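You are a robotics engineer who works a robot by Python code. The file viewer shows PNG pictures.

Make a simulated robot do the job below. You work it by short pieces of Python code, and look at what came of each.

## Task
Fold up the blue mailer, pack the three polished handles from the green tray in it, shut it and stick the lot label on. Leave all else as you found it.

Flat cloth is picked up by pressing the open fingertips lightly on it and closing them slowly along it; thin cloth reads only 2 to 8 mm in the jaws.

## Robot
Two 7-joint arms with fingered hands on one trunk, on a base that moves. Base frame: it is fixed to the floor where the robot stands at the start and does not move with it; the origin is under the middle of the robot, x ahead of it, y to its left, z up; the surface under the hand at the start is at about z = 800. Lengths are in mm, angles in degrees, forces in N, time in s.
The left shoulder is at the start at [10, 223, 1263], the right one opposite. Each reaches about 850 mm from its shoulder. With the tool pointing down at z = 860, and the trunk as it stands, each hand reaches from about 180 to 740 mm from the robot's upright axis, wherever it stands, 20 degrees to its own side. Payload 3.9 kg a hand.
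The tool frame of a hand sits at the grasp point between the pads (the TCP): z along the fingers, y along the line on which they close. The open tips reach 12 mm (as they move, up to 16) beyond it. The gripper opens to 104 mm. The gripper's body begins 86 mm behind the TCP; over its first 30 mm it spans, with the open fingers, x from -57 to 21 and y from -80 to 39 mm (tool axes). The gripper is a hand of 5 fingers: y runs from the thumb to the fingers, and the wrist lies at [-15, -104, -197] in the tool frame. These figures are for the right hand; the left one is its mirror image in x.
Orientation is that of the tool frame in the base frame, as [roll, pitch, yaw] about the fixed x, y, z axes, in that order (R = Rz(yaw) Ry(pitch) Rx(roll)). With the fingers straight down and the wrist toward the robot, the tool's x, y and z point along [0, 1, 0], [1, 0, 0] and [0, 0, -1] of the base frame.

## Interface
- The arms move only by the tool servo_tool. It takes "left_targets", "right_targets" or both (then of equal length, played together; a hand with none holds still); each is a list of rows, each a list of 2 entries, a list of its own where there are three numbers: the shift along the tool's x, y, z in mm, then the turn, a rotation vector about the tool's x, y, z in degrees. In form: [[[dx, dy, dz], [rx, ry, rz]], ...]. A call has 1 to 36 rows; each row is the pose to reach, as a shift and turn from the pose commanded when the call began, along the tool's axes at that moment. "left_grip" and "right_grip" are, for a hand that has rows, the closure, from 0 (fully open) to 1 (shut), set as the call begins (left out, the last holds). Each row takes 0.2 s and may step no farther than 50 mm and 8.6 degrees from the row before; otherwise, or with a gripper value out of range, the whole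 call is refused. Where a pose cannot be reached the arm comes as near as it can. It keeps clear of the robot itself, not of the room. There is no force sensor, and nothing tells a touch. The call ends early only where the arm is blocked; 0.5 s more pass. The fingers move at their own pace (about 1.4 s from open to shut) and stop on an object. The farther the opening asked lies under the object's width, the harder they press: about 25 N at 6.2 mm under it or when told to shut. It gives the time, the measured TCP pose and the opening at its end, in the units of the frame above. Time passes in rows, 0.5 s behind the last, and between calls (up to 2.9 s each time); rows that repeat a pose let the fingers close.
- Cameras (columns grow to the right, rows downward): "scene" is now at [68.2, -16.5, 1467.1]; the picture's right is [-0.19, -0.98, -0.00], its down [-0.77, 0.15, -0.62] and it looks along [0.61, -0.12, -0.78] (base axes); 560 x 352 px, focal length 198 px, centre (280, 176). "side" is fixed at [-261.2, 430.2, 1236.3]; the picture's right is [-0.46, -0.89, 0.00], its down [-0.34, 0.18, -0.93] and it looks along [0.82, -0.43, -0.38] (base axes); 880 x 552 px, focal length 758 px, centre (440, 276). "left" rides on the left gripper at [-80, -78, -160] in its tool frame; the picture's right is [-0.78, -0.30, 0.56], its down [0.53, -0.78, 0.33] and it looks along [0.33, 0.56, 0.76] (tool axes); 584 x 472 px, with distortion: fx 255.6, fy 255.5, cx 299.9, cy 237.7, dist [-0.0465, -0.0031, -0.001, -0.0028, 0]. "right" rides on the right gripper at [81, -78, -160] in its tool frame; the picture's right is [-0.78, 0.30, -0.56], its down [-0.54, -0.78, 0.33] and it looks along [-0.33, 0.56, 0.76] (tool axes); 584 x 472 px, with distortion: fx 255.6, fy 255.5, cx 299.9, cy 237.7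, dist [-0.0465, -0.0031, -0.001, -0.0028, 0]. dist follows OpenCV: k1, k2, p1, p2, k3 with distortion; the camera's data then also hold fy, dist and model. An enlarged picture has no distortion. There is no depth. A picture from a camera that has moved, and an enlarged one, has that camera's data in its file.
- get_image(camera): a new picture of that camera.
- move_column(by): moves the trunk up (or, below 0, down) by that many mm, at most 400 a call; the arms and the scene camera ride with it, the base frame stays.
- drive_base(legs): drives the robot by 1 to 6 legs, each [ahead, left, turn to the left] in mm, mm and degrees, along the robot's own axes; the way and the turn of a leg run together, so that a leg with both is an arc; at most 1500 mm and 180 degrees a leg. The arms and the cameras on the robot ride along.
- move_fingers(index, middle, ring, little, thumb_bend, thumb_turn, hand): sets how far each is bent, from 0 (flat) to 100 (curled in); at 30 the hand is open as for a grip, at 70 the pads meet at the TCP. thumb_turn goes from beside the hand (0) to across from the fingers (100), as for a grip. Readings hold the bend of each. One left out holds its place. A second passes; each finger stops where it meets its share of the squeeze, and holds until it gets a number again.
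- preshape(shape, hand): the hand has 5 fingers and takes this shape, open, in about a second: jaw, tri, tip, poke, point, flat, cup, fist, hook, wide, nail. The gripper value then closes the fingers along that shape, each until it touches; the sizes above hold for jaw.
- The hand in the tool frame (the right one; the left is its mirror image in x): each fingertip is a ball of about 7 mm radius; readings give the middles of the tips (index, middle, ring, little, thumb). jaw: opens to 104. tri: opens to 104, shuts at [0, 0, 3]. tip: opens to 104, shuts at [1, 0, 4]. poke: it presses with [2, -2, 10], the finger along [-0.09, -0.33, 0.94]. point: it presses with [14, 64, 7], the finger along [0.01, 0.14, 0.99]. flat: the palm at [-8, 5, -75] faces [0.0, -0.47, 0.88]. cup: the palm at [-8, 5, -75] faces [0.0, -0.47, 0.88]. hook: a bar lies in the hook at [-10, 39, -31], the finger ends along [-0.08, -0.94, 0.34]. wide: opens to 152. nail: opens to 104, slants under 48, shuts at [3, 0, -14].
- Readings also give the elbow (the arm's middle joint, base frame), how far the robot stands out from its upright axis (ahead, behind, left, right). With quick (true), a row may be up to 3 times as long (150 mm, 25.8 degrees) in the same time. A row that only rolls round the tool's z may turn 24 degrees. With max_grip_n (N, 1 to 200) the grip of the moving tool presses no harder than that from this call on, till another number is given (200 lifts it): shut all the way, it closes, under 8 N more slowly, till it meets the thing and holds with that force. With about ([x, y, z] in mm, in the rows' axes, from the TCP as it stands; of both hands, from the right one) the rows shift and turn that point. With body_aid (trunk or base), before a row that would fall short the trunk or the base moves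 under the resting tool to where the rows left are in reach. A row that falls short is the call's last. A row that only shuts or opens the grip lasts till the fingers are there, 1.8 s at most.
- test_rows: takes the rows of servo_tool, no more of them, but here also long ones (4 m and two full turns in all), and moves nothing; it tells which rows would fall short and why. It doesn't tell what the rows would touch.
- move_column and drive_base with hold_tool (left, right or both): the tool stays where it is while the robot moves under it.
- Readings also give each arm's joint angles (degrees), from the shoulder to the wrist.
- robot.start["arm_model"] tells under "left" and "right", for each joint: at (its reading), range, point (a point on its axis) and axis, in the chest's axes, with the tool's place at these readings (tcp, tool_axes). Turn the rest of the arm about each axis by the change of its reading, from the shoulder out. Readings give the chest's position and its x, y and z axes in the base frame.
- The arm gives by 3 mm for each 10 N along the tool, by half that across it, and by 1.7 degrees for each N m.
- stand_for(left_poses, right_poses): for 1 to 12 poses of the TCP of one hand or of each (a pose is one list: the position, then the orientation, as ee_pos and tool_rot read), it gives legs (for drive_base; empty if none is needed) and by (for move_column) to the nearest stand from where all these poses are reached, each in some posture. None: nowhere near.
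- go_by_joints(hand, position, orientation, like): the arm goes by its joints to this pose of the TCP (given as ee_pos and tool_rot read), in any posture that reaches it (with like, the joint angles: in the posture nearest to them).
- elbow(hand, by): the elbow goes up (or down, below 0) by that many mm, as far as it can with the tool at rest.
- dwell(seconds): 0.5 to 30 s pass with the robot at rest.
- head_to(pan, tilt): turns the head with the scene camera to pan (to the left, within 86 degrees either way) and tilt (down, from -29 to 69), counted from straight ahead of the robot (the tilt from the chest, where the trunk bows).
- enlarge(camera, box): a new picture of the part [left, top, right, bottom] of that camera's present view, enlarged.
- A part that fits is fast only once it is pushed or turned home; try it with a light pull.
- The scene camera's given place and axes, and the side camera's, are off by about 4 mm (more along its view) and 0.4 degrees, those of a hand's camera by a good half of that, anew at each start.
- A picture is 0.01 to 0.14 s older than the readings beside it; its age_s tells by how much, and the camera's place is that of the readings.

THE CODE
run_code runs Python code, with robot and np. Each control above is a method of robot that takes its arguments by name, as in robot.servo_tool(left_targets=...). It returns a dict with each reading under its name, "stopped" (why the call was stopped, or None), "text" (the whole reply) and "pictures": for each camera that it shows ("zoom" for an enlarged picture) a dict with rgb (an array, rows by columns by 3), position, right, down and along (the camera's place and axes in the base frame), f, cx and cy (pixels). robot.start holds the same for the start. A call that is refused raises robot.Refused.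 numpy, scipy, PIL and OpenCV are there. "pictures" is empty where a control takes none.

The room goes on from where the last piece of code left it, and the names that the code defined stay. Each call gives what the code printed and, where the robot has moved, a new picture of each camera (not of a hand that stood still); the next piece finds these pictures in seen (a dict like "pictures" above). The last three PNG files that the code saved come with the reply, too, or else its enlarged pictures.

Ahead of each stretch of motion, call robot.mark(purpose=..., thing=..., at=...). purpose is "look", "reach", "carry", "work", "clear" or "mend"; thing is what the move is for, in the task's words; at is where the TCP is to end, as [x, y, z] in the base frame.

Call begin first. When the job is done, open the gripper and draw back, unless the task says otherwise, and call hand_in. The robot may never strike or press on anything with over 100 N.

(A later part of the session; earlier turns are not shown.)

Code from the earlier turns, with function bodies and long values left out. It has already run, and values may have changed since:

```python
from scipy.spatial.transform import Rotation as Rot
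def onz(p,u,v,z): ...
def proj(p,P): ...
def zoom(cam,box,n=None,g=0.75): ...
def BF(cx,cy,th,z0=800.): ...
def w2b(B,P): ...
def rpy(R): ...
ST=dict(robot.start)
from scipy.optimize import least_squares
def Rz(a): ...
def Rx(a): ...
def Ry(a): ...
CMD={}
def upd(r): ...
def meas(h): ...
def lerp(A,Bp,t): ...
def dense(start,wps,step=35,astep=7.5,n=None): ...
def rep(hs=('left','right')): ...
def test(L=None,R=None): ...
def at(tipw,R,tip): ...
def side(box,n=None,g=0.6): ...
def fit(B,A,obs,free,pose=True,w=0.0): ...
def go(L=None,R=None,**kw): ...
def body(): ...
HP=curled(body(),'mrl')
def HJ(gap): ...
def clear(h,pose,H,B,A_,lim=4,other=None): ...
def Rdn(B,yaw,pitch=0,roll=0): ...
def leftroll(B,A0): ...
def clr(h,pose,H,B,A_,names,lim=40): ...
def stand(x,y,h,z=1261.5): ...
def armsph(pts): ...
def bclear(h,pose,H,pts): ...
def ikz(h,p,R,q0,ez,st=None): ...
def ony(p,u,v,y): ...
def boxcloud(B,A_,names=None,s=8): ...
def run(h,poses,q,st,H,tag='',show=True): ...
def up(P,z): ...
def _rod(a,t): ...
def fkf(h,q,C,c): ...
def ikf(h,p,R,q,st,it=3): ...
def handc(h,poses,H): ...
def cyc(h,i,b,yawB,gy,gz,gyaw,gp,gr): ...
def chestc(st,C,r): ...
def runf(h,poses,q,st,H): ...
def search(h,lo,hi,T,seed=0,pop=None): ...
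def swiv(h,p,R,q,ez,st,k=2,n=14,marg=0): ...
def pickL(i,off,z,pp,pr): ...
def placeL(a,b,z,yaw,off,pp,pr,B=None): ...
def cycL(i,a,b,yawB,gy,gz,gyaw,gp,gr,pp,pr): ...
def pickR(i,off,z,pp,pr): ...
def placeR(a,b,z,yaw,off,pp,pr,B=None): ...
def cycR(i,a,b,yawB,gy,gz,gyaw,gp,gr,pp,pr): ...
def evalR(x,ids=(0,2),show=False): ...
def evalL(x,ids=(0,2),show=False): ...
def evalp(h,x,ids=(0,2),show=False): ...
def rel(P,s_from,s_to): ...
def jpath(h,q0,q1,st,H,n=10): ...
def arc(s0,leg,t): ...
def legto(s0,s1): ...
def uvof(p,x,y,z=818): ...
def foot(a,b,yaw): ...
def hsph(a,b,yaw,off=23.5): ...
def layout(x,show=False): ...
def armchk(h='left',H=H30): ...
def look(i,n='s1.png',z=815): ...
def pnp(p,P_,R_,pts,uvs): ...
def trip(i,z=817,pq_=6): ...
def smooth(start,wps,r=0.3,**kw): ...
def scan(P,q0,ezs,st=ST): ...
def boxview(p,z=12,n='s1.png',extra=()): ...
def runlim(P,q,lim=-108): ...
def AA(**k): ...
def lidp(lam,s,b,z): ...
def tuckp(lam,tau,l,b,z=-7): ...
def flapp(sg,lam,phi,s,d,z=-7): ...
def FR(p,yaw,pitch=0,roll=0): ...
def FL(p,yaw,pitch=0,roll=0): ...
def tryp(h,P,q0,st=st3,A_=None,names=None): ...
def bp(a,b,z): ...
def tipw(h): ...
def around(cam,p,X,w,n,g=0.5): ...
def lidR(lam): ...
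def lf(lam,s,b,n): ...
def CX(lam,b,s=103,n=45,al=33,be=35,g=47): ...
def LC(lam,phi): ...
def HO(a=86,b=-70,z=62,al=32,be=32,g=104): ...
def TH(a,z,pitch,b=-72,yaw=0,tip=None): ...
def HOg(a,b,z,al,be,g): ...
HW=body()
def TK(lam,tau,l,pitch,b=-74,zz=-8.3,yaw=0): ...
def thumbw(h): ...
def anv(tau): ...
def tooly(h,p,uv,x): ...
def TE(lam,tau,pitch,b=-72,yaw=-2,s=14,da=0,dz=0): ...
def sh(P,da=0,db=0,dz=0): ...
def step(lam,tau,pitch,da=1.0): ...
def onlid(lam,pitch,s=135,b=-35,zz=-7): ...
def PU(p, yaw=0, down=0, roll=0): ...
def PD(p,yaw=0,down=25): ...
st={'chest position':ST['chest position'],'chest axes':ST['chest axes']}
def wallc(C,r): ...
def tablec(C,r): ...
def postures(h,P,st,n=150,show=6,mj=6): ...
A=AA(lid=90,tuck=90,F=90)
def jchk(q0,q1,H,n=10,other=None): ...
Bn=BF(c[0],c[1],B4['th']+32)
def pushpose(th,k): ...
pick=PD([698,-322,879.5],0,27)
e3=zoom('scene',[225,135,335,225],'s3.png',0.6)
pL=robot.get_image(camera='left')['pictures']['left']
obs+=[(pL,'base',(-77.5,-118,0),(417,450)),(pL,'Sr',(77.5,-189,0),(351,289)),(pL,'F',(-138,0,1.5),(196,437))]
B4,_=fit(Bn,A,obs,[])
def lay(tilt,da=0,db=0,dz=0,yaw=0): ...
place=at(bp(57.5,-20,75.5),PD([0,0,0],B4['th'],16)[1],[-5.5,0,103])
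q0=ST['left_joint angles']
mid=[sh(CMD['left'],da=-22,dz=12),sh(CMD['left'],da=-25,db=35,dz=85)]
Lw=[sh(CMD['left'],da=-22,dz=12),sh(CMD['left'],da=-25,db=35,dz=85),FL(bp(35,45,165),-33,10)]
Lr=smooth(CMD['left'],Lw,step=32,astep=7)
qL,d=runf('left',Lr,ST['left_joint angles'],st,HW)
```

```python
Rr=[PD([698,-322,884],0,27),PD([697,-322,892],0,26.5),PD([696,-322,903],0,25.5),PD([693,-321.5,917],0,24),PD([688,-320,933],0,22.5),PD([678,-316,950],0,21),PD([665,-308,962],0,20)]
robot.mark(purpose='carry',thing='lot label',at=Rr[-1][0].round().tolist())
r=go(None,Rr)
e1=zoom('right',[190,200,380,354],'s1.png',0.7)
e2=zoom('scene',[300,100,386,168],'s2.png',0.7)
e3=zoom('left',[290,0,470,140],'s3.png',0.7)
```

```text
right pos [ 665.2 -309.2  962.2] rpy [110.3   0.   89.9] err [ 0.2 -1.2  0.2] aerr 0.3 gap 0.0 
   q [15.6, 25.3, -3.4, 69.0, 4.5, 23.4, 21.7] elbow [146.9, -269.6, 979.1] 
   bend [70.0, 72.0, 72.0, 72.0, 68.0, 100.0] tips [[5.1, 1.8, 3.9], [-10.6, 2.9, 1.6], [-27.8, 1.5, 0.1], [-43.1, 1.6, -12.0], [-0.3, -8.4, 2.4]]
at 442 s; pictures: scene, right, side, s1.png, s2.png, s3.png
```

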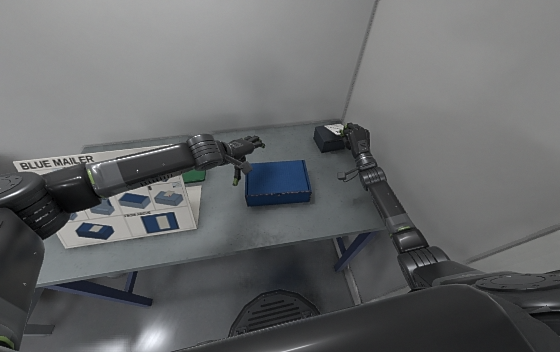

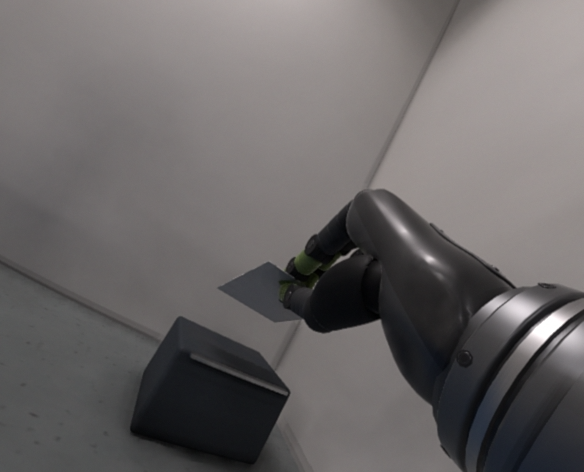

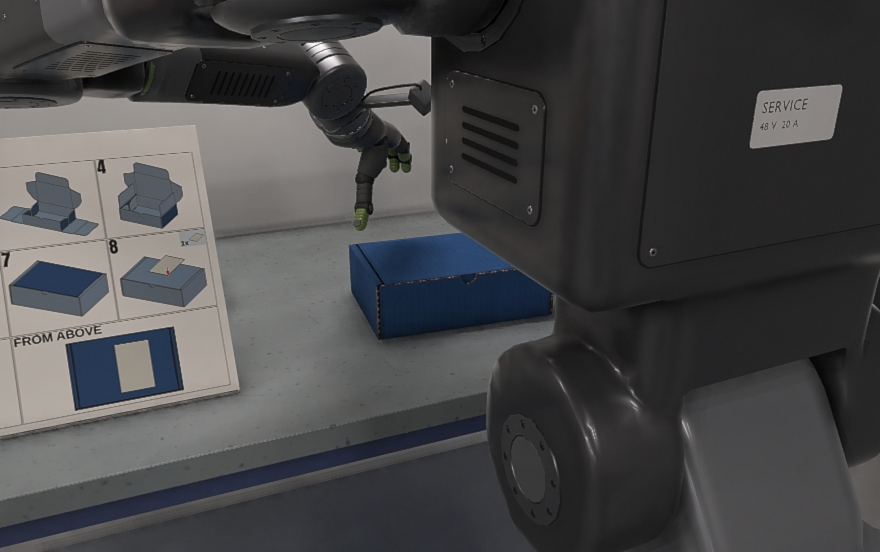

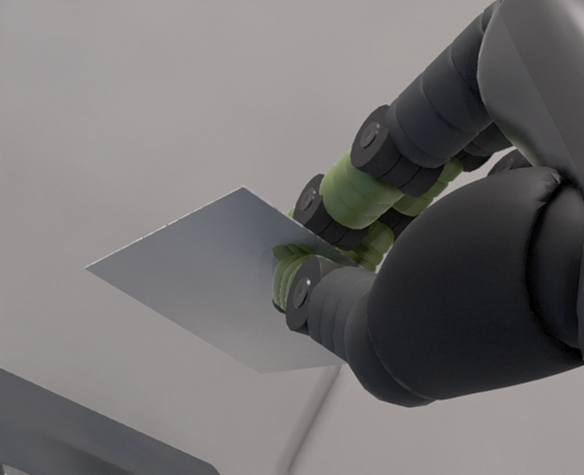

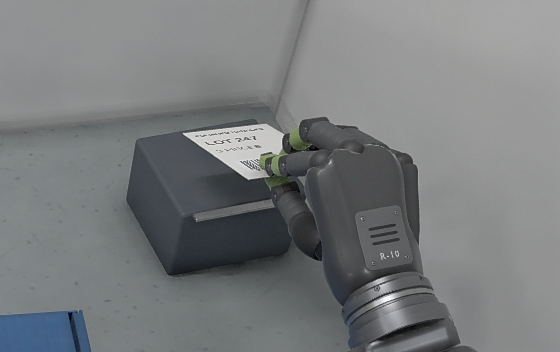

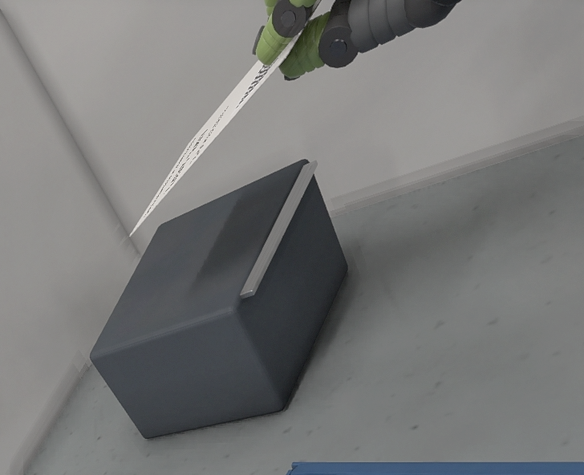

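```python
LC4={'nl':(-57.5,37.5,0),'fl':(57.5,37.5,0),'fr':(57.5,-37.5,0),'nr':(-57.5,-37.5,0)}
def labfit(obs,c0,R0):
    def un(x): return c0+x[:3],R0@Rot.from_rotvec(x[3:]).as_matrix()
    def f(x):
        c,R=un(x); r=[]
        for p,k,uv,w in obs:
            W=c+R@np.array(LC4[k]); d=np.linalg.norm(W-np.array(p['position'])); r.append(w*(proj(p,W)-uv)*d/p['f'])
        return np.concatenate(r)
    s=least_squares(f,np.zeros(6)); print('res',s.fun.round(1).tolist()); return un(s.x)
P,R=meas('right')
obs=[(e1,'nl',(243,187),1),(e1,'fl',(85,268),1),(e1,'fr',(263,373),1),(e2,'fl',(182,133),0.6),(e2,'fr',(266,123),0.6),(e2,'nl',(246,180),0.4),(e3,'fl',(130,236),0.6)]
c,RL=labfit(obs,P+R@[-5,0,45],Ry(20))
ch=R.T@(c-P); Rh=R.T@RL
print('centre',c.round(1),'rpy',np.round(rpy(RL),1)); print('in hand',ch.round(1),Rh.round(2)); print({k:(ch+Rh@np.array(v)).round(1).tolist() for k,v in LC4.items()})
c2,RL2=labfit(obs[:3]+[(e2,'fl',(182,133),0.1),(e2,'fr',(266,123),0.1)],c,RL); print(c2.round(1),np.round(rpy(RL2),1))
```

```text
res [-0.2, -0.3, -0.5, 0.3, -0.5, -0.4, 1.5, 0.6, 0.9, 0.4, 1.1, 0.5, -1.7, 0.1]
centre [ 705.1 -314.8  945.5] rpy [ 2.1 18.8  0.3]
in hand [-5.5 -1.8 43.2] [[ 0.01  1.   -0.03]
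 [ 0.03  0.03  1.  ]
 [ 1.   -0.01 -0.03]]
{'nl': [31.5, -2.0, -14.6], 'fl': [32.4, 1.0, 100.4], 'fr': [-42.6, -1.6, 101.0], 'nr': [-43.4, -4.6, -14.0]}
res [-0.0, -0.0, 0.0, 0.0, -0.1, -0.0, 0.3, 0.1, 0.2, 0.1]
[ 704.3 -314.9  945.3] [ 2.6 18.4  0.3]
at 442 s; pictures: none, as the robot has not moved
```

```python
def layp(tilt,dz=0,da=0,db=0,yaw=0,roll=0,zl=75.3):
    RLw=Rz(B4['th']+yaw)@Ry(tilt)@Rx(roll); far=bp(57.5+da,-20+db,zl+dz); c=far-RLw@[57.5,0,0]
    Rt=RLw@Rh.T; return c-Rt@ch,Rt
hov=layp(19,dz=22)
print(hov[0].round(1),np.round(rpy(hov[1]),1),clear('right',layp(19),HJ(1),B4,A,25,other=('left',CMD['left'],HW)))
mid=(np.array([585,-190,962.]),lerp(CMD['right'],hov,0.5)[1]); mid2=(hov[0]+[5,-40,18],lerp(CMD['right'],hov,0.9)[1])
Rr=smooth(CMD['right'],[mid,mid2,hov],step=30)
for r_ in Rr: print(r_[0].round(),clear('right',r_,HJ(1),B4,A,15,other=('left',CMD['left'],HW))[:2],end=';')
print(); test(None,Rr+[layp(19,dz=10),layp(19)])
```

```text
[539.1 -30.4 932.6] [110.5   2.   80.9] [(18, 'tT', 'lid'), (19, 'tI', 'lid'), (24, 'tI', 'tuck'), (24, 'tM', 'F')]
[ 649. -285.  962.] [];[ 633. -261.  962.] [];[ 617. -237.  962.] [];[ 603. -213.  962.] [];[ 589. -188.  961.] [];[ 577. -163.  959.] [];[ 567. -136.  957.] [];[ 558. -110.  954.] [];[549. -83. 950.] [];[543. -56. 944.] [];[539. -30. 933.] [];
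every row is in reach
right fingertips at the last pose, as now bent (base frame): [[544.0, -26.0, 911.0], [540.0, -41.0, 913.0], [535.0, -58.0, 913.0], [522.0, -71.0, 917.0], [538.0, -31.0, 903.0]]
at 442 s; pictures: scene, side
```

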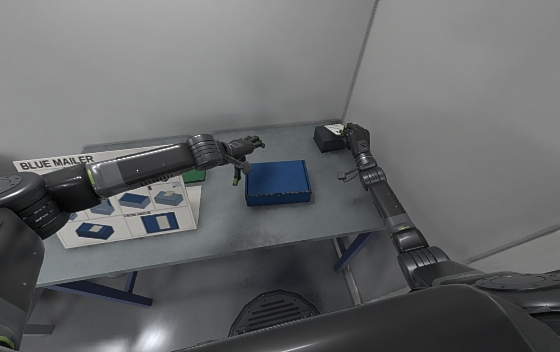

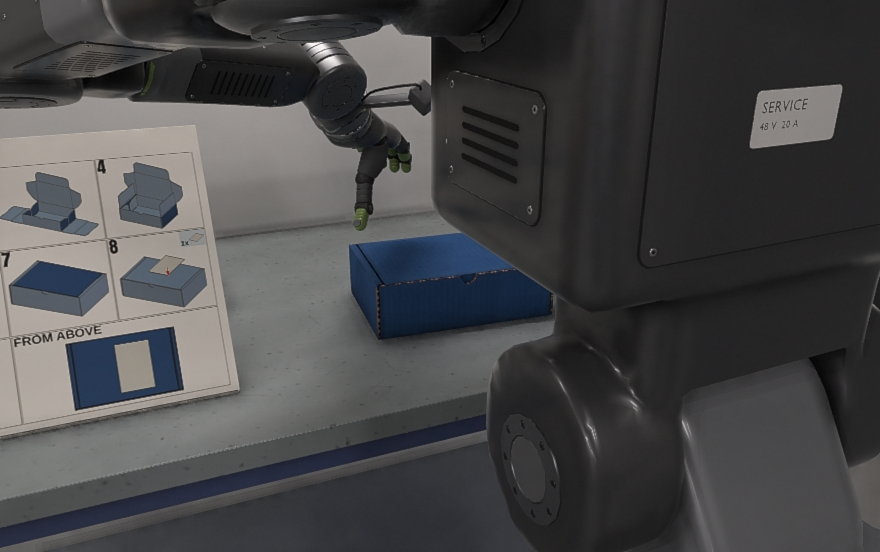

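```python
f1=zoom('left',[280,120,550,400],'s1.png',0.55)
f2=zoom('scene',[236,150,324,214],'s2.png',0.55)
f3=side([340,222,560,352],'s3.png',0.55)
robot.mark(purpose='carry',thing='lot label',at=hov[0].round().tolist())
r=upd(robot.preshape(shape='point',hand='left'))
r=go(None,Rr); rep(['left'])
```

```text
right pos [539.  -31.2 932.9] rpy [110.6   2.1  80.9] err [-0.1 -0.8  0.3] aerr 0.2 gap 0.0 
   q [-1.1, 10.2, -35.2, 95.4, 72.2, 44.6, -72.4] elbow [65.2, -175.6, 933.7] 
   bend [69.0, 72.0, 72.0, 72.0, 69.0, 100.0] tips [[6.1, 3.3, 3.8], [-9.7, 2.2, 1.9], [-26.6, 0.2, -0.9], [-43.1, 1.6, -12.0], [1.3, -7.6, 1.9]]
left pos [582.1  69.1 954.5] rpy [170.2  -0.2  47.6] err [-0.9  0.7  0.4] aerr 0.3 gap 96.1 
   q [76.4, 28.6, -94.1, 94.5, 45.8, -41.5, 44.0] elbow [370.0, 446.3, 1187.0] 
   bend [29.0, 100.0, 100.0, 100.0, 99.0, 87.0] tips [[-13.7, 61.9, 0.4], [9.2, -6.9, -57.2], [25.8, -10.2, -62.8], [37.3, -9.1, -67.0], [-17.4, 31.6, -26.9]]
at 448 s; pictures: scene, right, left, side, s1.png, s2.png, s3.png
```

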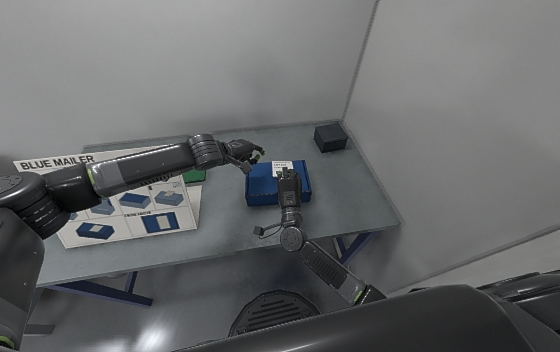

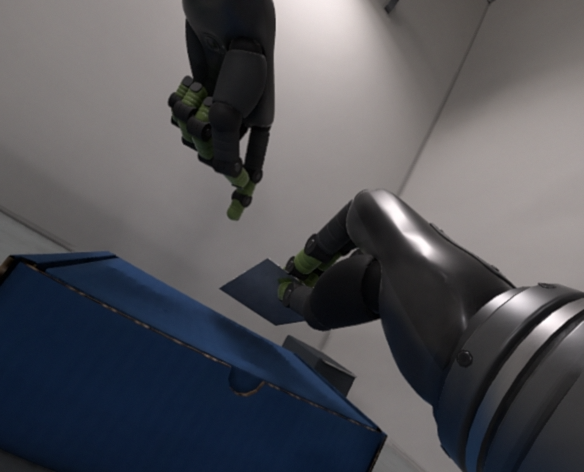

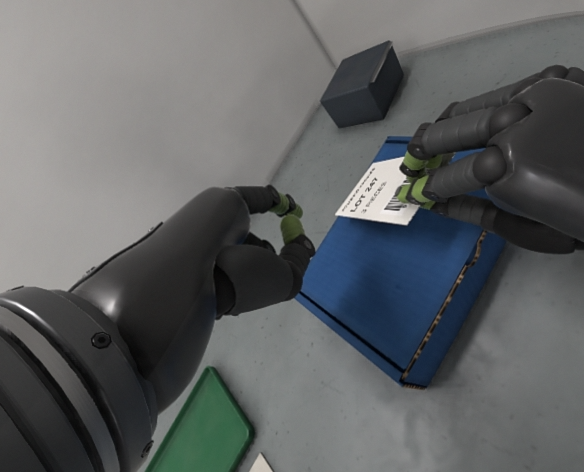

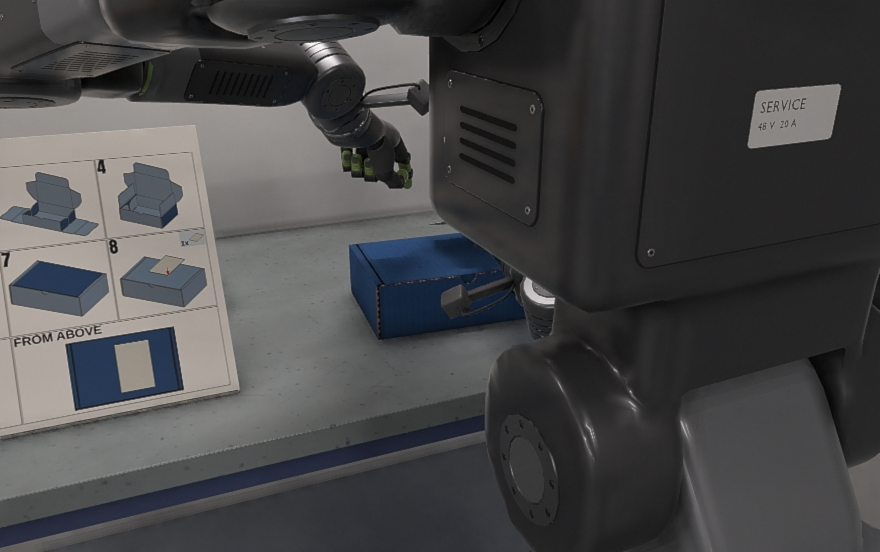

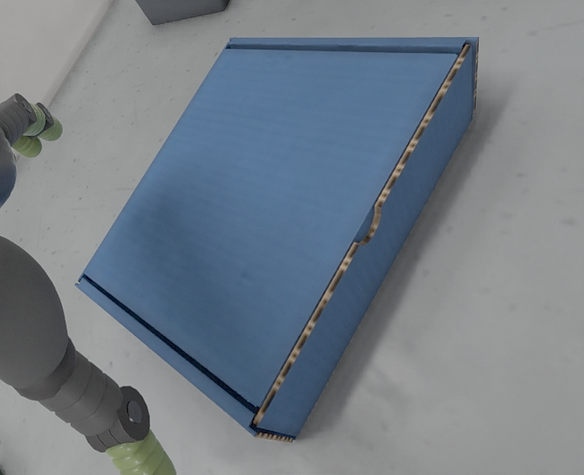

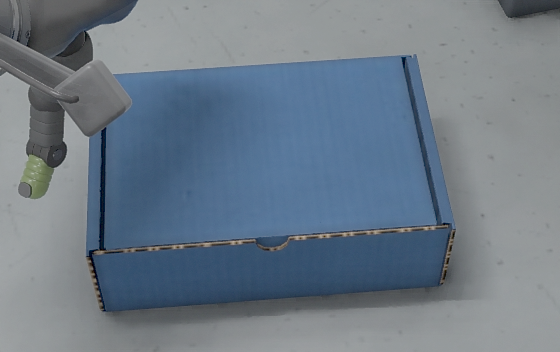

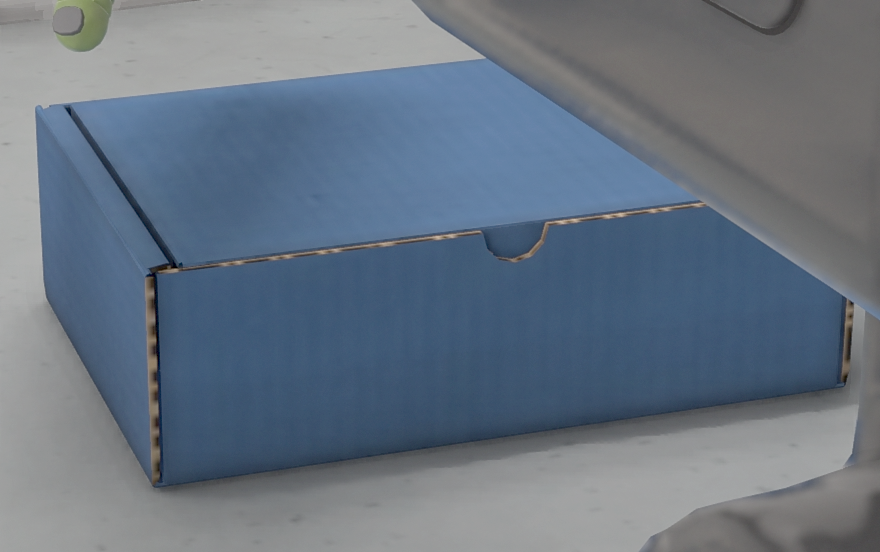

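```python
obs=[(f1,'Sl',(77.5,189,0),(76,285)),(f1,'Sr',(77.5,-189,0),(230,39)),(f1,'Sr',(-77.5,-189,0),(478,38)),(f1,'Sl',(-77.5,189,0),(252,435)),(f1,'F',(-138,0,1.5),(374,228)),
(f2,'Sr',(77.5,-189,0),(415,55)),(f2,'Sr',(-77.5,-189,0),(456,229)),(f2,'Sl',(-77.5,189,0),(86,255)),(f2,'base',(-77.5,118,0),(103,311)),(f2,'base',(-77.5,-118,0),(443,286)),(f2,'F',(-138,0,1.5),(273,248)),
(f3,'Sl',(77.5,189,0),(36,107)),(f3,'Sl',(-77.5,189,0),(146,276)),(f3,'base',(-77.5,118,0),(155,487)),(f3,'base',(-77.5,-118,0),(845,386)),(f3,'F',(-138,0,1.5),(516,260))]
B5,_=fit(B4,A,obs,[]); Bl,_=fit(B4,A,obs[:5],[]); Bs,_=fit(B4,A,obs[5:11],[])
e1=zoom('right',[190,200,380,354],'s1.png',0.6)
e2=zoom('scene',[252,148,318,200],'s2.png',0.7)
e3=zoom('left',[315,135,445,240],'s3.png',0.7)
```

```text
B [577.1 -23.6] -8.85 {'F': 90.0, 'B': 89.9, 'eBr': 90.0, 'lid': 90.0, 'flr': 89.0, 'eFr': 90.0, 'Sr': 90.0, 'Ir': 180.0, 'Dr': 0.0, 'eBl': 88.9, 'eFl': 88.7, 'tuck': 90.0, 'fll': 89.0, 'Sl': 90.0, 'Il': 180.0, 'Dl': 0.0} res mm [-2.7, 0.4, -0.3, -2.3, -1.8, -2.3, -0.5, 0.5, -1.6, 2.4, 3.5, 0.4, 2.1, 0.1, 0.8, 0.8, 1.5, 1.8, -0.2, 1.5, 1.3, 1.5, -1.6, 1.3, -1.6, 0.6, -0.0, 1.9, -1.4, 1.4, -1.0, -0.8]
B [576.4 -23.7] -8.81 {'F': 90.0, 'B': 89.9, 'eBr': 90.0, 'lid': 90.0, 'flr': 89.0, 'eFr': 90.0, 'Sr': 90.0, 'Ir': 180.0, 'Dr': 0.0, 'eBl': 88.9, 'eFl': 88.7, 'tuck': 90.0, 'fll': 89.0, 'Sl': 90.0, 'Il': 180.0, 'Dl': 0.0} res mm [-2.2, 0.6, 0.4, -2.4, -0.5, -2.7, 0.4, 0.9, -0.5, 2.4]
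B [578.6 -22.3] -8.7 {'F': 90.0, 'B': 89.9, 'eBr': 90.0, 'lid': 90.0, 'flr': 89.0, 'eFr': 90.0, 'Sr': 90.0, 'Ir': 180.0, 'Dr': 0.0, 'eBl': 88.9, 'eFl': 88.7, 'tuck': 90.0, 'fll': 89.0, 'Sl': 90.0, 'Il': 180.0, 'Dl': 0.0} res mm [1.6, -0.7, 0.5, -1.1, -0.5, -0.0, 0.2, 1.0, -1.7, 0.2, -0.1, 0.4]
at 448 s; pictures: s1.png, s2.png, s3.png
```

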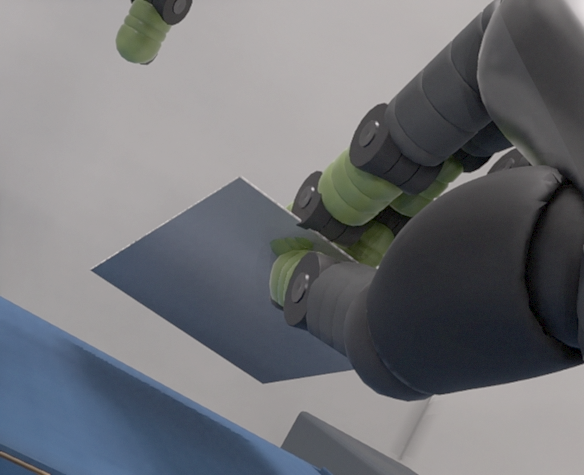

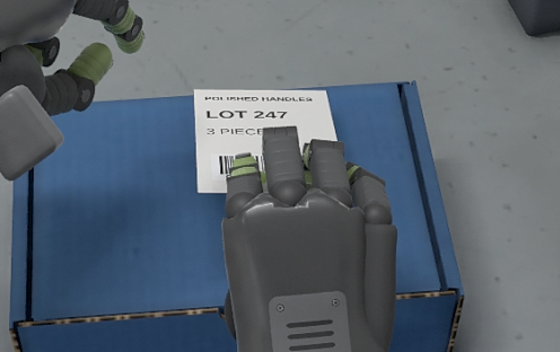

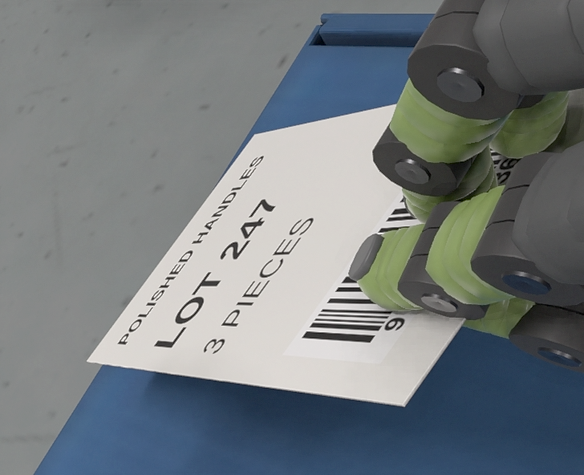

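```python
B4=BF(577.3,-23.2,-8.8)
P,R=meas('right')
obs=[(e1,'nl',(240,177),1),(e1,'fl',(91,270),1),(e1,'fr',(263,383),1),(e2,'fl',(194,90),0.6),(e2,'fr',(325,92),0.6),(e2,'nl',(197,192),0.6),(e3,'fl',(87,362),1),(e3,'fr',(256,134),1),(e3,'nl',(405,405),1)]
c,RL=labfit(obs,P+R@ch,R@Rh)
print('centre',c.round(1),'rpy',np.round(rpy(RL),1))
print({k:w2b(B4,c+RL@np.array(v)).round(1).tolist() for k,v in LC4.items()})
ch=R.T@(c-P); Rh=R.T@RL; print({k:(ch+Rh@np.array(v)).round(1).tolist() for k,v in LC4.items()})
for t in (13,15,17,19):
    p=layp(t); print(t,p[0].round(1),np.round(rpy(p[1]),1),clear('right',p,HJ(1),B4,A,25))
    q,e,pts=ikf('right',p[0],p[1],ST['right_joint angles'],st,8); C,r_=armsph(pts); print('   ',q.round(),'tab',round(tablec(C,r_)),'wrist',pts[5].round(),'ch',round(chestc(st,C[7:],r_[7:])))
```

```text
res [1.3, -0.3, 0.8, 0.8, 1.5, 0.7, 0.4, 0.1, 0.2, -0.2, 0.1, 0.6, -0.8, 0.4, -1.4, 1.4, -0.3, 1.1]
centre [577.4 -43.9 916.4] rpy [  2.7  20.4 -11.2]
{'nl': [-48.4, 19.2, 138.1], 'fl': [59.3, 14.7, 98.0], 'fr': [54.9, -60.1, 94.7], 'nr': [-52.8, -55.6, 134.8]}
{'nl': [32.7, 1.8, -13.5], 'fl': [30.2, 2.1, 101.5], 'fr': [-44.4, -5.0, 99.9], 'nr': [-41.9, -5.3, -15.1]}
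13 [535.  -31.8 899.2] [103.3   5.   83.6] [(-10, 'w2', 'table'), (5, 'tI', 'lid'), (7, 'tT', 'lid'), (10, 'tI', 'tuck'), (11, 'tM', 'F'), (12, 'tI', 'F')]
    [  3.  14. -42.  82.  59.  55. -55.] tab 5 wrist [318. -28. 845.] ch 82
15 [535.9 -31.9 902.6] [105.3   4.9  83.8] [(1, 'w2', 'table'), (9, 'tI', 'lid'), (10, 'tT', 'lid'), (14, 'tI', 'tuck'), (14, 'tM', 'F'), (16, 'tI', 'F')]
    [  2.  14. -41.  85.  62.  52. -58.] tab 14 wrist [317. -27. 856.] ch 81
17 [536.9 -32.1 906. ] [107.3   4.8  84. ] [(12, 'w2', 'table'), (13, 'tI', 'lid'), (13, 'tT', 'lid'), (18, 'tI', 'tuck'), (18, 'tM', 'F'), (20, 'tI', 'F')]
    [  2.  14. -40.  87.  65.  49. -61.] tab 24 wrist [317. -27. 866.] ch 79
19 [538.  -32.2 909.3] [109.3   4.7  84.2] [(17, 'tI', 'lid'), (17, 'tT', 'lid'), (22, 'tI', 'tuck'), (22, 'tM', 'F'), (23, 'w2', 'table'), (24, 'tI', 'F')]
    [  1.  14. -38.  90.  68.  46. -65.] tab 34 wrist [317. -27. 877.] ch 77
at 448 s; pictures: none, as the robot has not moved
```

```python
PTL2=np.array([-13.8,62.0,0.4])
def PIN(a,b,z,yaw=-33,pitch=8): return at(bp(a,b,z),Rdn(B4,yaw,pitch),PTL2)
Rr=dense(CMD['right'],[layp(17.5,dz=8),layp(17,dz=-0.7)],n=5); Rr+= [Rr[-1]]*2
Lr=smooth(CMD['left'],[PIN(54,-12,128),PIN(54,-20,90)],n=7)
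for l,r_ in zip(Lr,Rr): print(clear('left',l,HP,B4,A,6,other=('right',r_,HJ(1)))[:3],end=';')
print(clear('left',PIN(54,-20,82),HP,B4,A,8,other=('right',Rr[-1],HJ(16))))
robot.mark(purpose='carry',thing='lot label',at=Rr[-1][0].round().tolist())
r=go(Lr,Rr); print('tip',w2b(B4,tipw('left')).round(1))
e1=zoom('right',[170,200,380,370],'s1.png',0.6)
e2=zoom('scene',[252,148,318,200],'s2.png',0.7)
e3=zoom('left',[220,140,420,302],'s3.png',0.7)
```

```text
[];[];[];[];[];[];[(18, 'tM', 'other iT')];[(-1, 'iT', 'lid'), (13, 'tM', 'other iT')]
left pos [ 5.898e+02 -7.000e-01  8.823e+02] rpy [ 1.72e+02 -1.00e-01  4.82e+01] err [-1.2 -0.7  0.5] aerr 0.1 gap 96.1 
   q [69.8, 14.0, -95.7, 77.6, 40.7, -38.7, 46.0] elbow [377.7, 364.4, 1144.8] 
   bend [29.0, 100.0, 100.0, 100.0, 99.0, 87.0] tips [[-13.7, 61.9, 0.4], [9.2, -6.9, -57.2], [25.8, -10.2, -62.8], [37.3, -9.1, -67.0], [-17.4, 31.6, -26.9]]
right pos [537.6 -32.1 904.3] rpy [107.5   4.6  83.9] err [ 0.7 -0.  -1. ] aerr 0.3 gap 0.0 
   q [1.2, 14.1, -39.4, 88.4, 65.1, 48.8, -61.9] elbow [76.1, -194.5, 935.4] 
   bend [69.0, 72.0, 72.0, 72.0, 69.0, 100.0] tips [[6.1, 3.3, 3.8], [-9.7, 2.2, 1.9], [-26.6, 0.2, -0.9], [-43.1, 1.6, -12.0], [1.3, -7.6, 1.9]]
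tip [ 52.9 -20.8  90.5]
at 451 s; pictures: scene, right, left, side, s1.png, s2.png, s3.png
```

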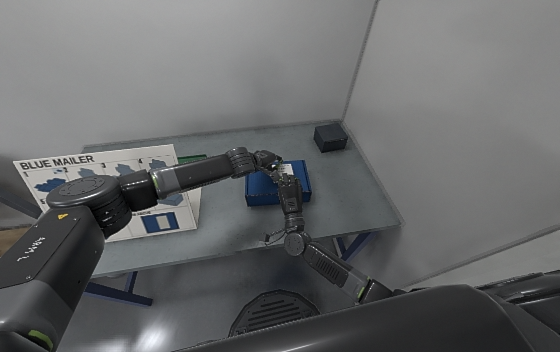

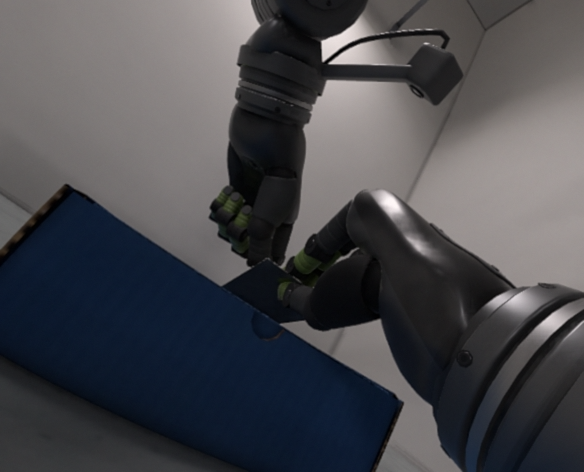

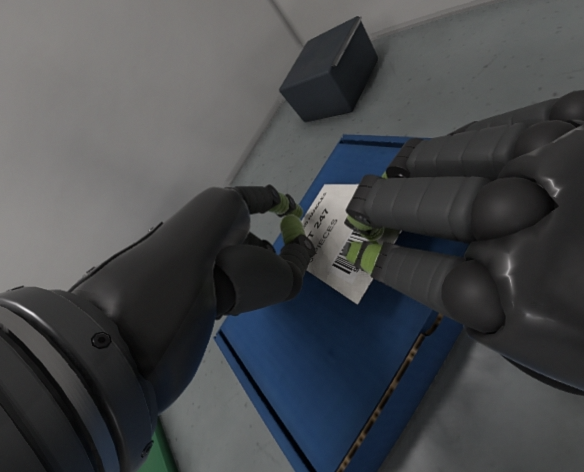

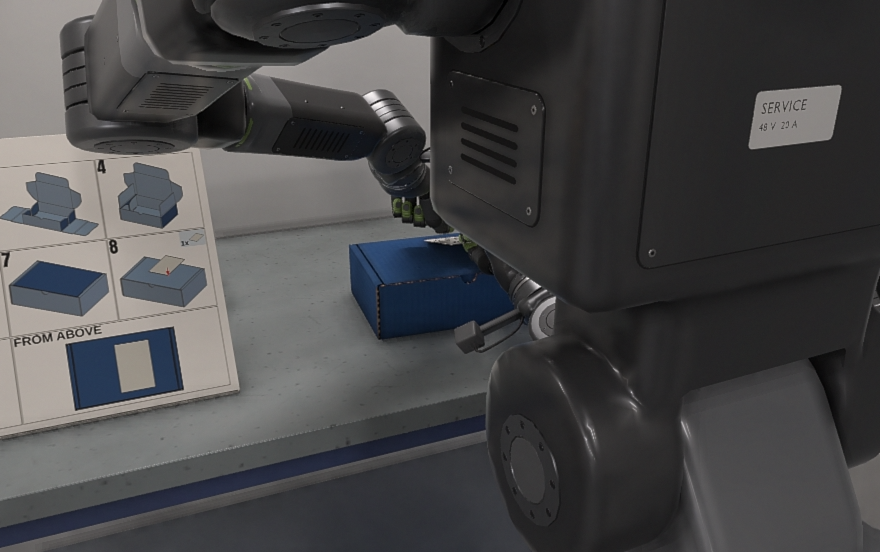

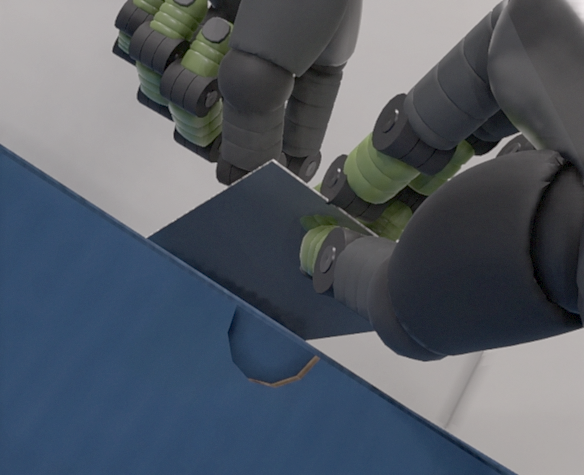

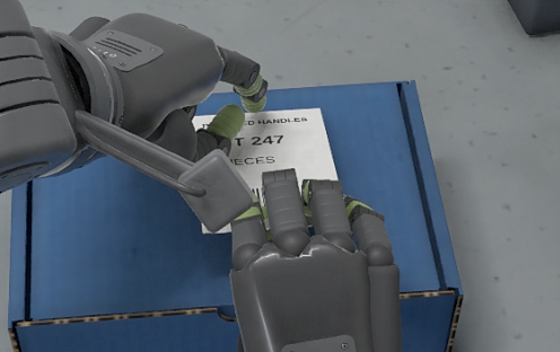

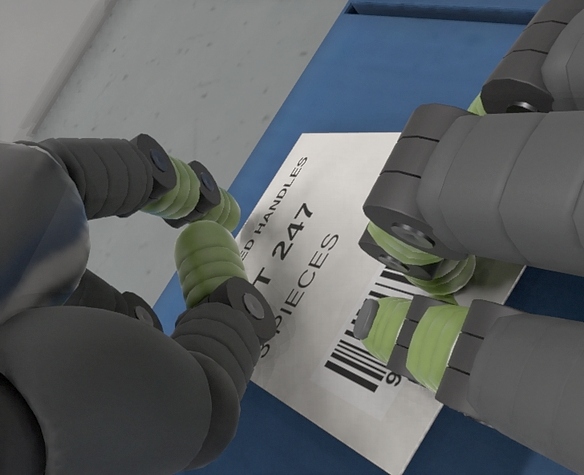

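```python
pL=robot.get_image(camera='left')['pictures']['left']
e4=zoom('left',[290,170,420,320],'s1.png',0.7)
e5=side([405,222,485,262],'s2.png',0.7)
P,R=meas('right')
obs=[(e1,'nl',(273,160),1),(e2,'fr',(320,108),0.6),(e2,'nl',(203,233),0.6),(e3,'fr',(303,133),1),(pL,'nl',(357.5,303.5),1)]
c,RL=labfit(obs,P+R@ch,R@Rh)
print('centre',c.round(1),'rpy',np.round(rpy(RL),1))
print({k:w2b(B4,c+RL@np.array(v)).round(1).tolist() for k,v in LC4.items()})
print('by hand',{k:w2b(B4,P+R@(ch+Rh@np.array(v))).round(1).tolist() for k,v in LC4.items()})
print('fr on lid',w2b(B4,onz(e3,303,133,875.6)).round(1),w2b(B4,onz(e2,320,108,875.6)).round(1))
uv=proj(e3,tipw('left')); print('tip px',uv)
```

```text
res [1.3, 1.0, 1.1, 0.5, 0.2, 0.3, -0.6, 0.3, -1.3, 1.2]
centre [577.7 -45.7 891. ] rpy [140.4  -7.6 -69.6]
{'nl': [-50.7, 16.3, 107.1], 'fl': [4.8, -83.2, 122.3], 'fr': [58.4, -60.6, 75.0], 'nr': [2.8, 39.0, 59.7]}
by hand {'nl': [-51.7, 17.6, 107.4], 'fl': [58.1, 17.5, 73.4], 'fr': [58.0, -57.5, 73.1], 'nr': [-51.9, -57.4, 107.1]}
fr on lid [ 57.1 -60.7  75.6] [ 59.1 -58.8  75.6]
tip px [217.26505115 216.24269265]
at 451 s; pictures: s1.png, s2.png
```

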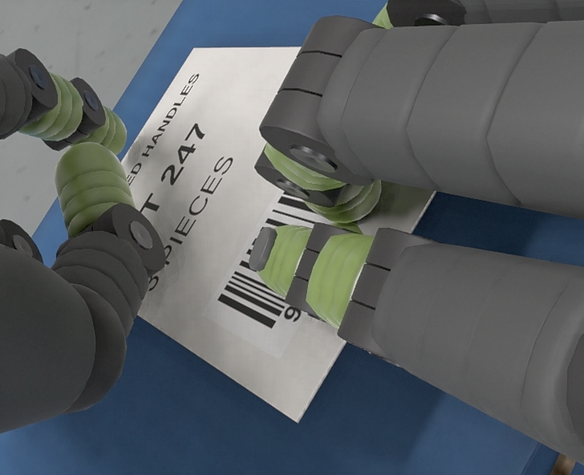

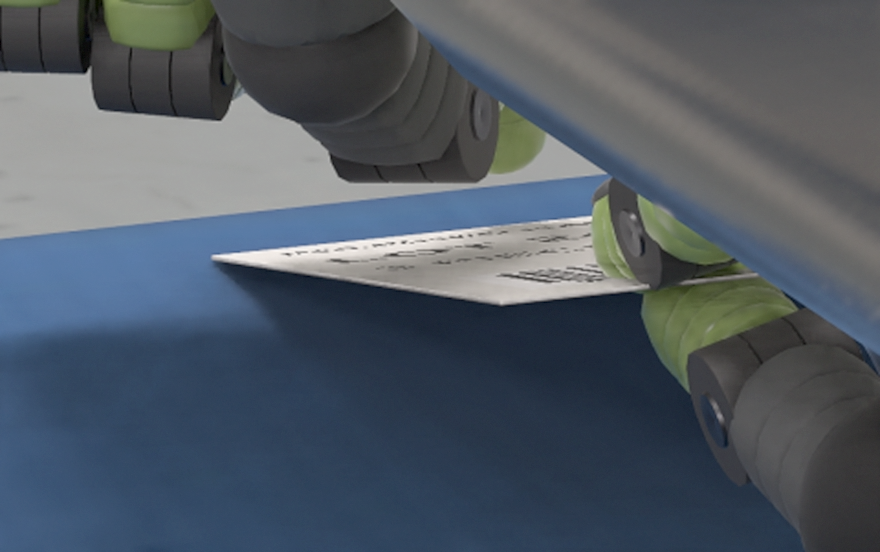

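```python
robot.mark(purpose='work',thing='lot label',at=PIN(56,-20,81.5)[0].round().tolist())
r=go([PIN(55.5,-20,86),PIN(56,-20,83),PIN(56,-20,81.3)]); print('tip',w2b(B4,tipw('left')).round(1))
R0=CMD['right']
Rr=[R0,sh(R0,da=-4),sh(R0,da=-11),sh(R0,da=-20),sh(R0,da=-30,dz=2)]
away=PD([505,-165,955],0,24)
R2=smooth(Rr[-1],[sh(R0,da=-42,db=-20,dz=22),away],step=28)
Lr=[PIN(56,-20,81.2),PIN(56,-20,81),PIN(56,-20,80.7),PIN(56,-20,80.2),PIN(56,-20,79.8)]
for r_ in Rr+R2: print(clear('right',r_,HJ(15),B4,A,8,other=('left',Lr[-1],HP))[:2],end=';')
robot.mark(purpose='clear',thing='lot label',at=away[0].round().tolist())
r=go(Lr,Rr+R2,rg=0.86,max_grip_n=200); print('tip',w2b(B4,tipw('left')).round(1))
e2=zoom('scene',[252,148,318,200],'s1.png',0.7)
e3=zoom('left',[230,140,450,318],'s2.png',0.7)
e5=side([395,222,495,282],'s3.png',0.7)
```

```text
left pos [5.905e+02 4.000e-01 8.738e+02] rpy [172.   -0.2  48.2] err [-2.5  0.7  0.7] aerr 0.2 gap 96.1 
   q [69.0, 13.5, -95.8, 76.0, 40.4, -37.6, 45.5] elbow [377.7, 362.1, 1138.5] 
   bend [29.0, 100.0, 100.0, 100.0, 99.0, 87.0] tips [[-13.7, 61.9, 0.4], [9.2, -6.9, -57.2], [25.8, -10.2, -62.8], [37.3, -9.1, -67.0], [-17.4, 31.6, -26.9]]
tip [ 53.4 -19.6  82. ]
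[(6, 'tT', 'lid'), (7, 'tI', 'lid')];[(6, 'tT', 'lid'), (7, 'tI', 'lid')];[(6, 'tT', 'lid'), (7, 'tI', 'lid')];[(6, 'tT', 'lid')];[(8, 'tT', 'lid')];[];[];[];[];[];[];left pos [5.919e+02 5.000e-01 8.718e+02] rpy [ 1.718e+02 -1.000e-01  4.810e+01] err [-1.1  0.8  0.2] aerr 0.2 gap 0.1 
   q [68.7, 13.5, -95.8, 75.7, 40.3, -37.3, 45.4] elbow [379.7, 363.4, 1135.7] 
   bend [28.0, 100.0, 100.0, 100.0, 99.0, 87.0] tips [[-14.0, 63.7, -0.5], [9.2, -6.9, -57.2], [25.8, -10.2, -62.8], [37.3, -9.1, -67.0], [-17.4, 31.6, -26.9]]
right pos [ 504.4 -165.4  955.3] rpy [113.8  -0.2  90.2] err [-0.6 -0.4  0.3] aerr 0.3 gap 15.5 
   q [-10.5, 37.0, -24.3, 110.3, 82.9, 34.6, -56.7] elbow [14.5, -314.3, 999.3] 
   bend [64.0, 65.0, 64.0, 64.0, 64.0, 100.0] tips [[6.4, 13.7, 4.4], [-9.9, 14.1, 4.4], [-26.5, 15.2, 0.1], [-42.4, 16.6, -12.7], [-0.4, -14.9, 3.8]]
tip [ 55.9 -20.5  81.4]
at 455 s; pictures: scene, right, left, side, s1.png, s2.png, s3.png
```

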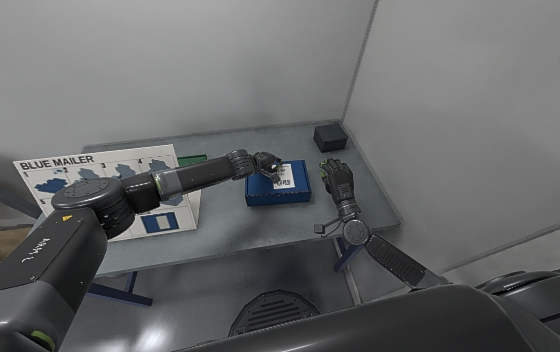

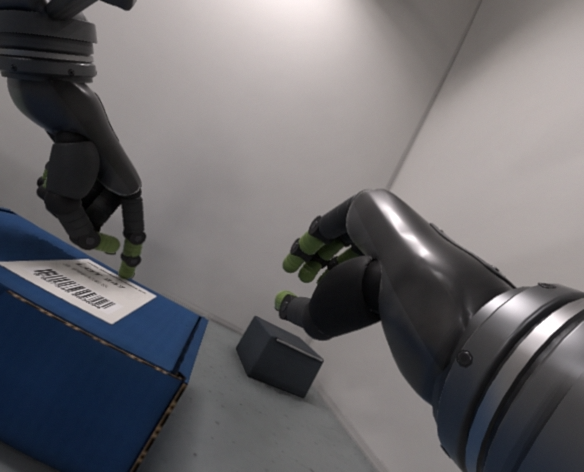

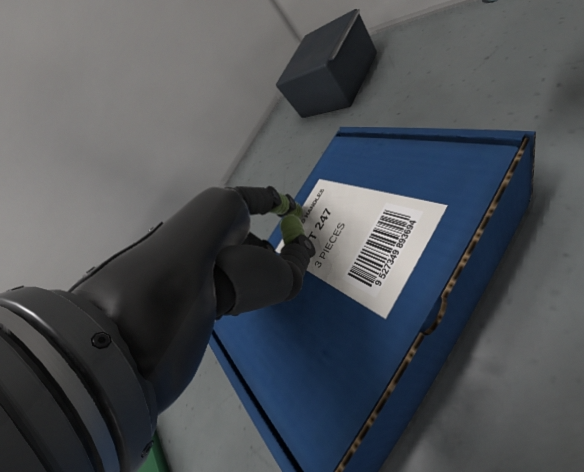

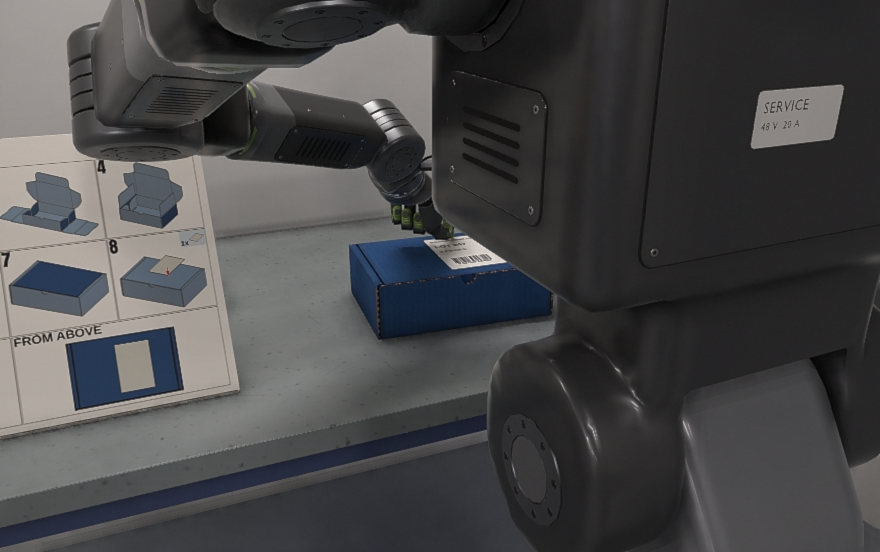

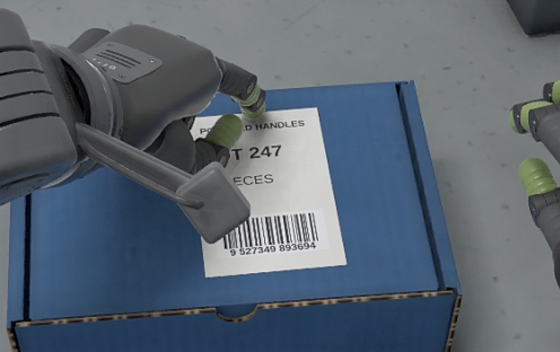

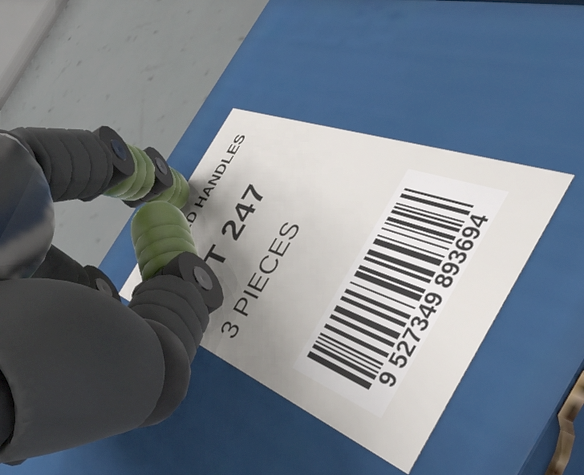

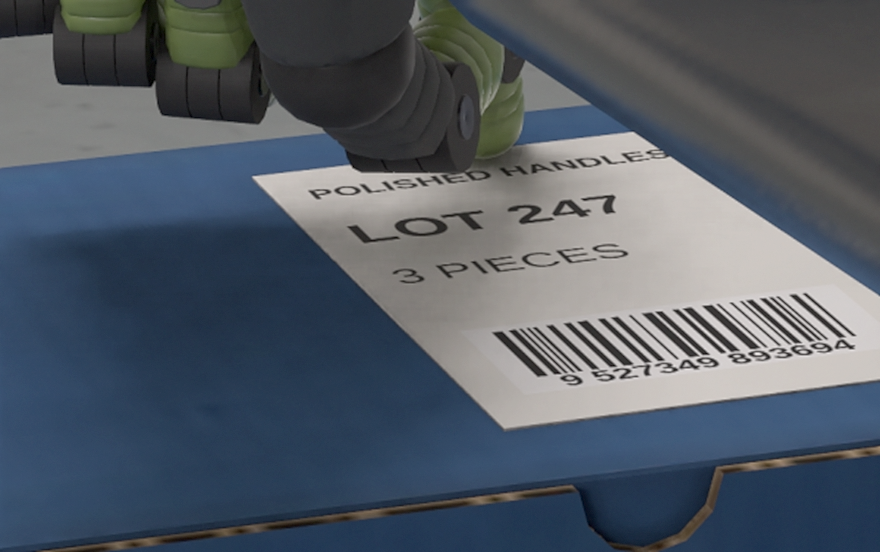

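```python
print('label',[w2b(B4,onz(e2,u,v,875.6)).round(1)[:2].tolist() for u,v in((317,107),(347,264),(205,277))],[w2b(B4,onz(e3,u,v,875.6)).round(1)[:2].tolist() for u,v in((233,108),(574,175),(409,473))])
def dab(a,b,z=76.5,pitch=3): return [PIN(a,b,90,pitch=pitch),PIN(a,b,83,pitch=pitch),PIN(a,b,z,pitch=pitch),PIN(a,b,z,pitch=pitch),PIN(a,b,z,pitch=pitch)]
Lr=[PIN(56,-20,90,pitch=6)]+dab(39,-41)+[PIN(39,-41,90,pitch=3)]+dab(39,0)+[PIN(39,0,90,pitch=3)]+dab(1,-20,76)
Lr=Lr[:-2]
robot.mark(purpose='work',thing='lot label',at=Lr[-1][0].round().tolist())
r=go(Lr); print('tip',w2b(B4,tipw('left')).round(1))
e5=side([340,222,560,352],'s3.png',0.6)
```

```text
label [[60.0, -57.7], [-53.9, -60.1], [-55.8, 16.2]] [[56.9, -58.0], [-55.8, -60.0], [-57.5, 14.7]]
left pos [535.5   8.  874.1] rpy [176.7  -0.2  48.2] err [-2.8 -0.5  0.9] aerr 0.4 gap 0.1 
   q [69.4, 16.3, -97.1, 87.4, 38.9, -46.5, 51.1] elbow [376.7, 379.7, 1143.3] 
   bend [28.0, 100.0, 100.0, 100.0, 99.0, 87.0] tips [[-13.9, 62.6, -1.0], [9.4, -7.5, -58.1], [25.8, -10.2, -62.8], [37.3, -9.1, -67.0], [-17.4, 31.6, -26.9]]
tip [ -1.3 -21.2  78.7]
at 459 s; pictures: scene, left, side, s3.png
```

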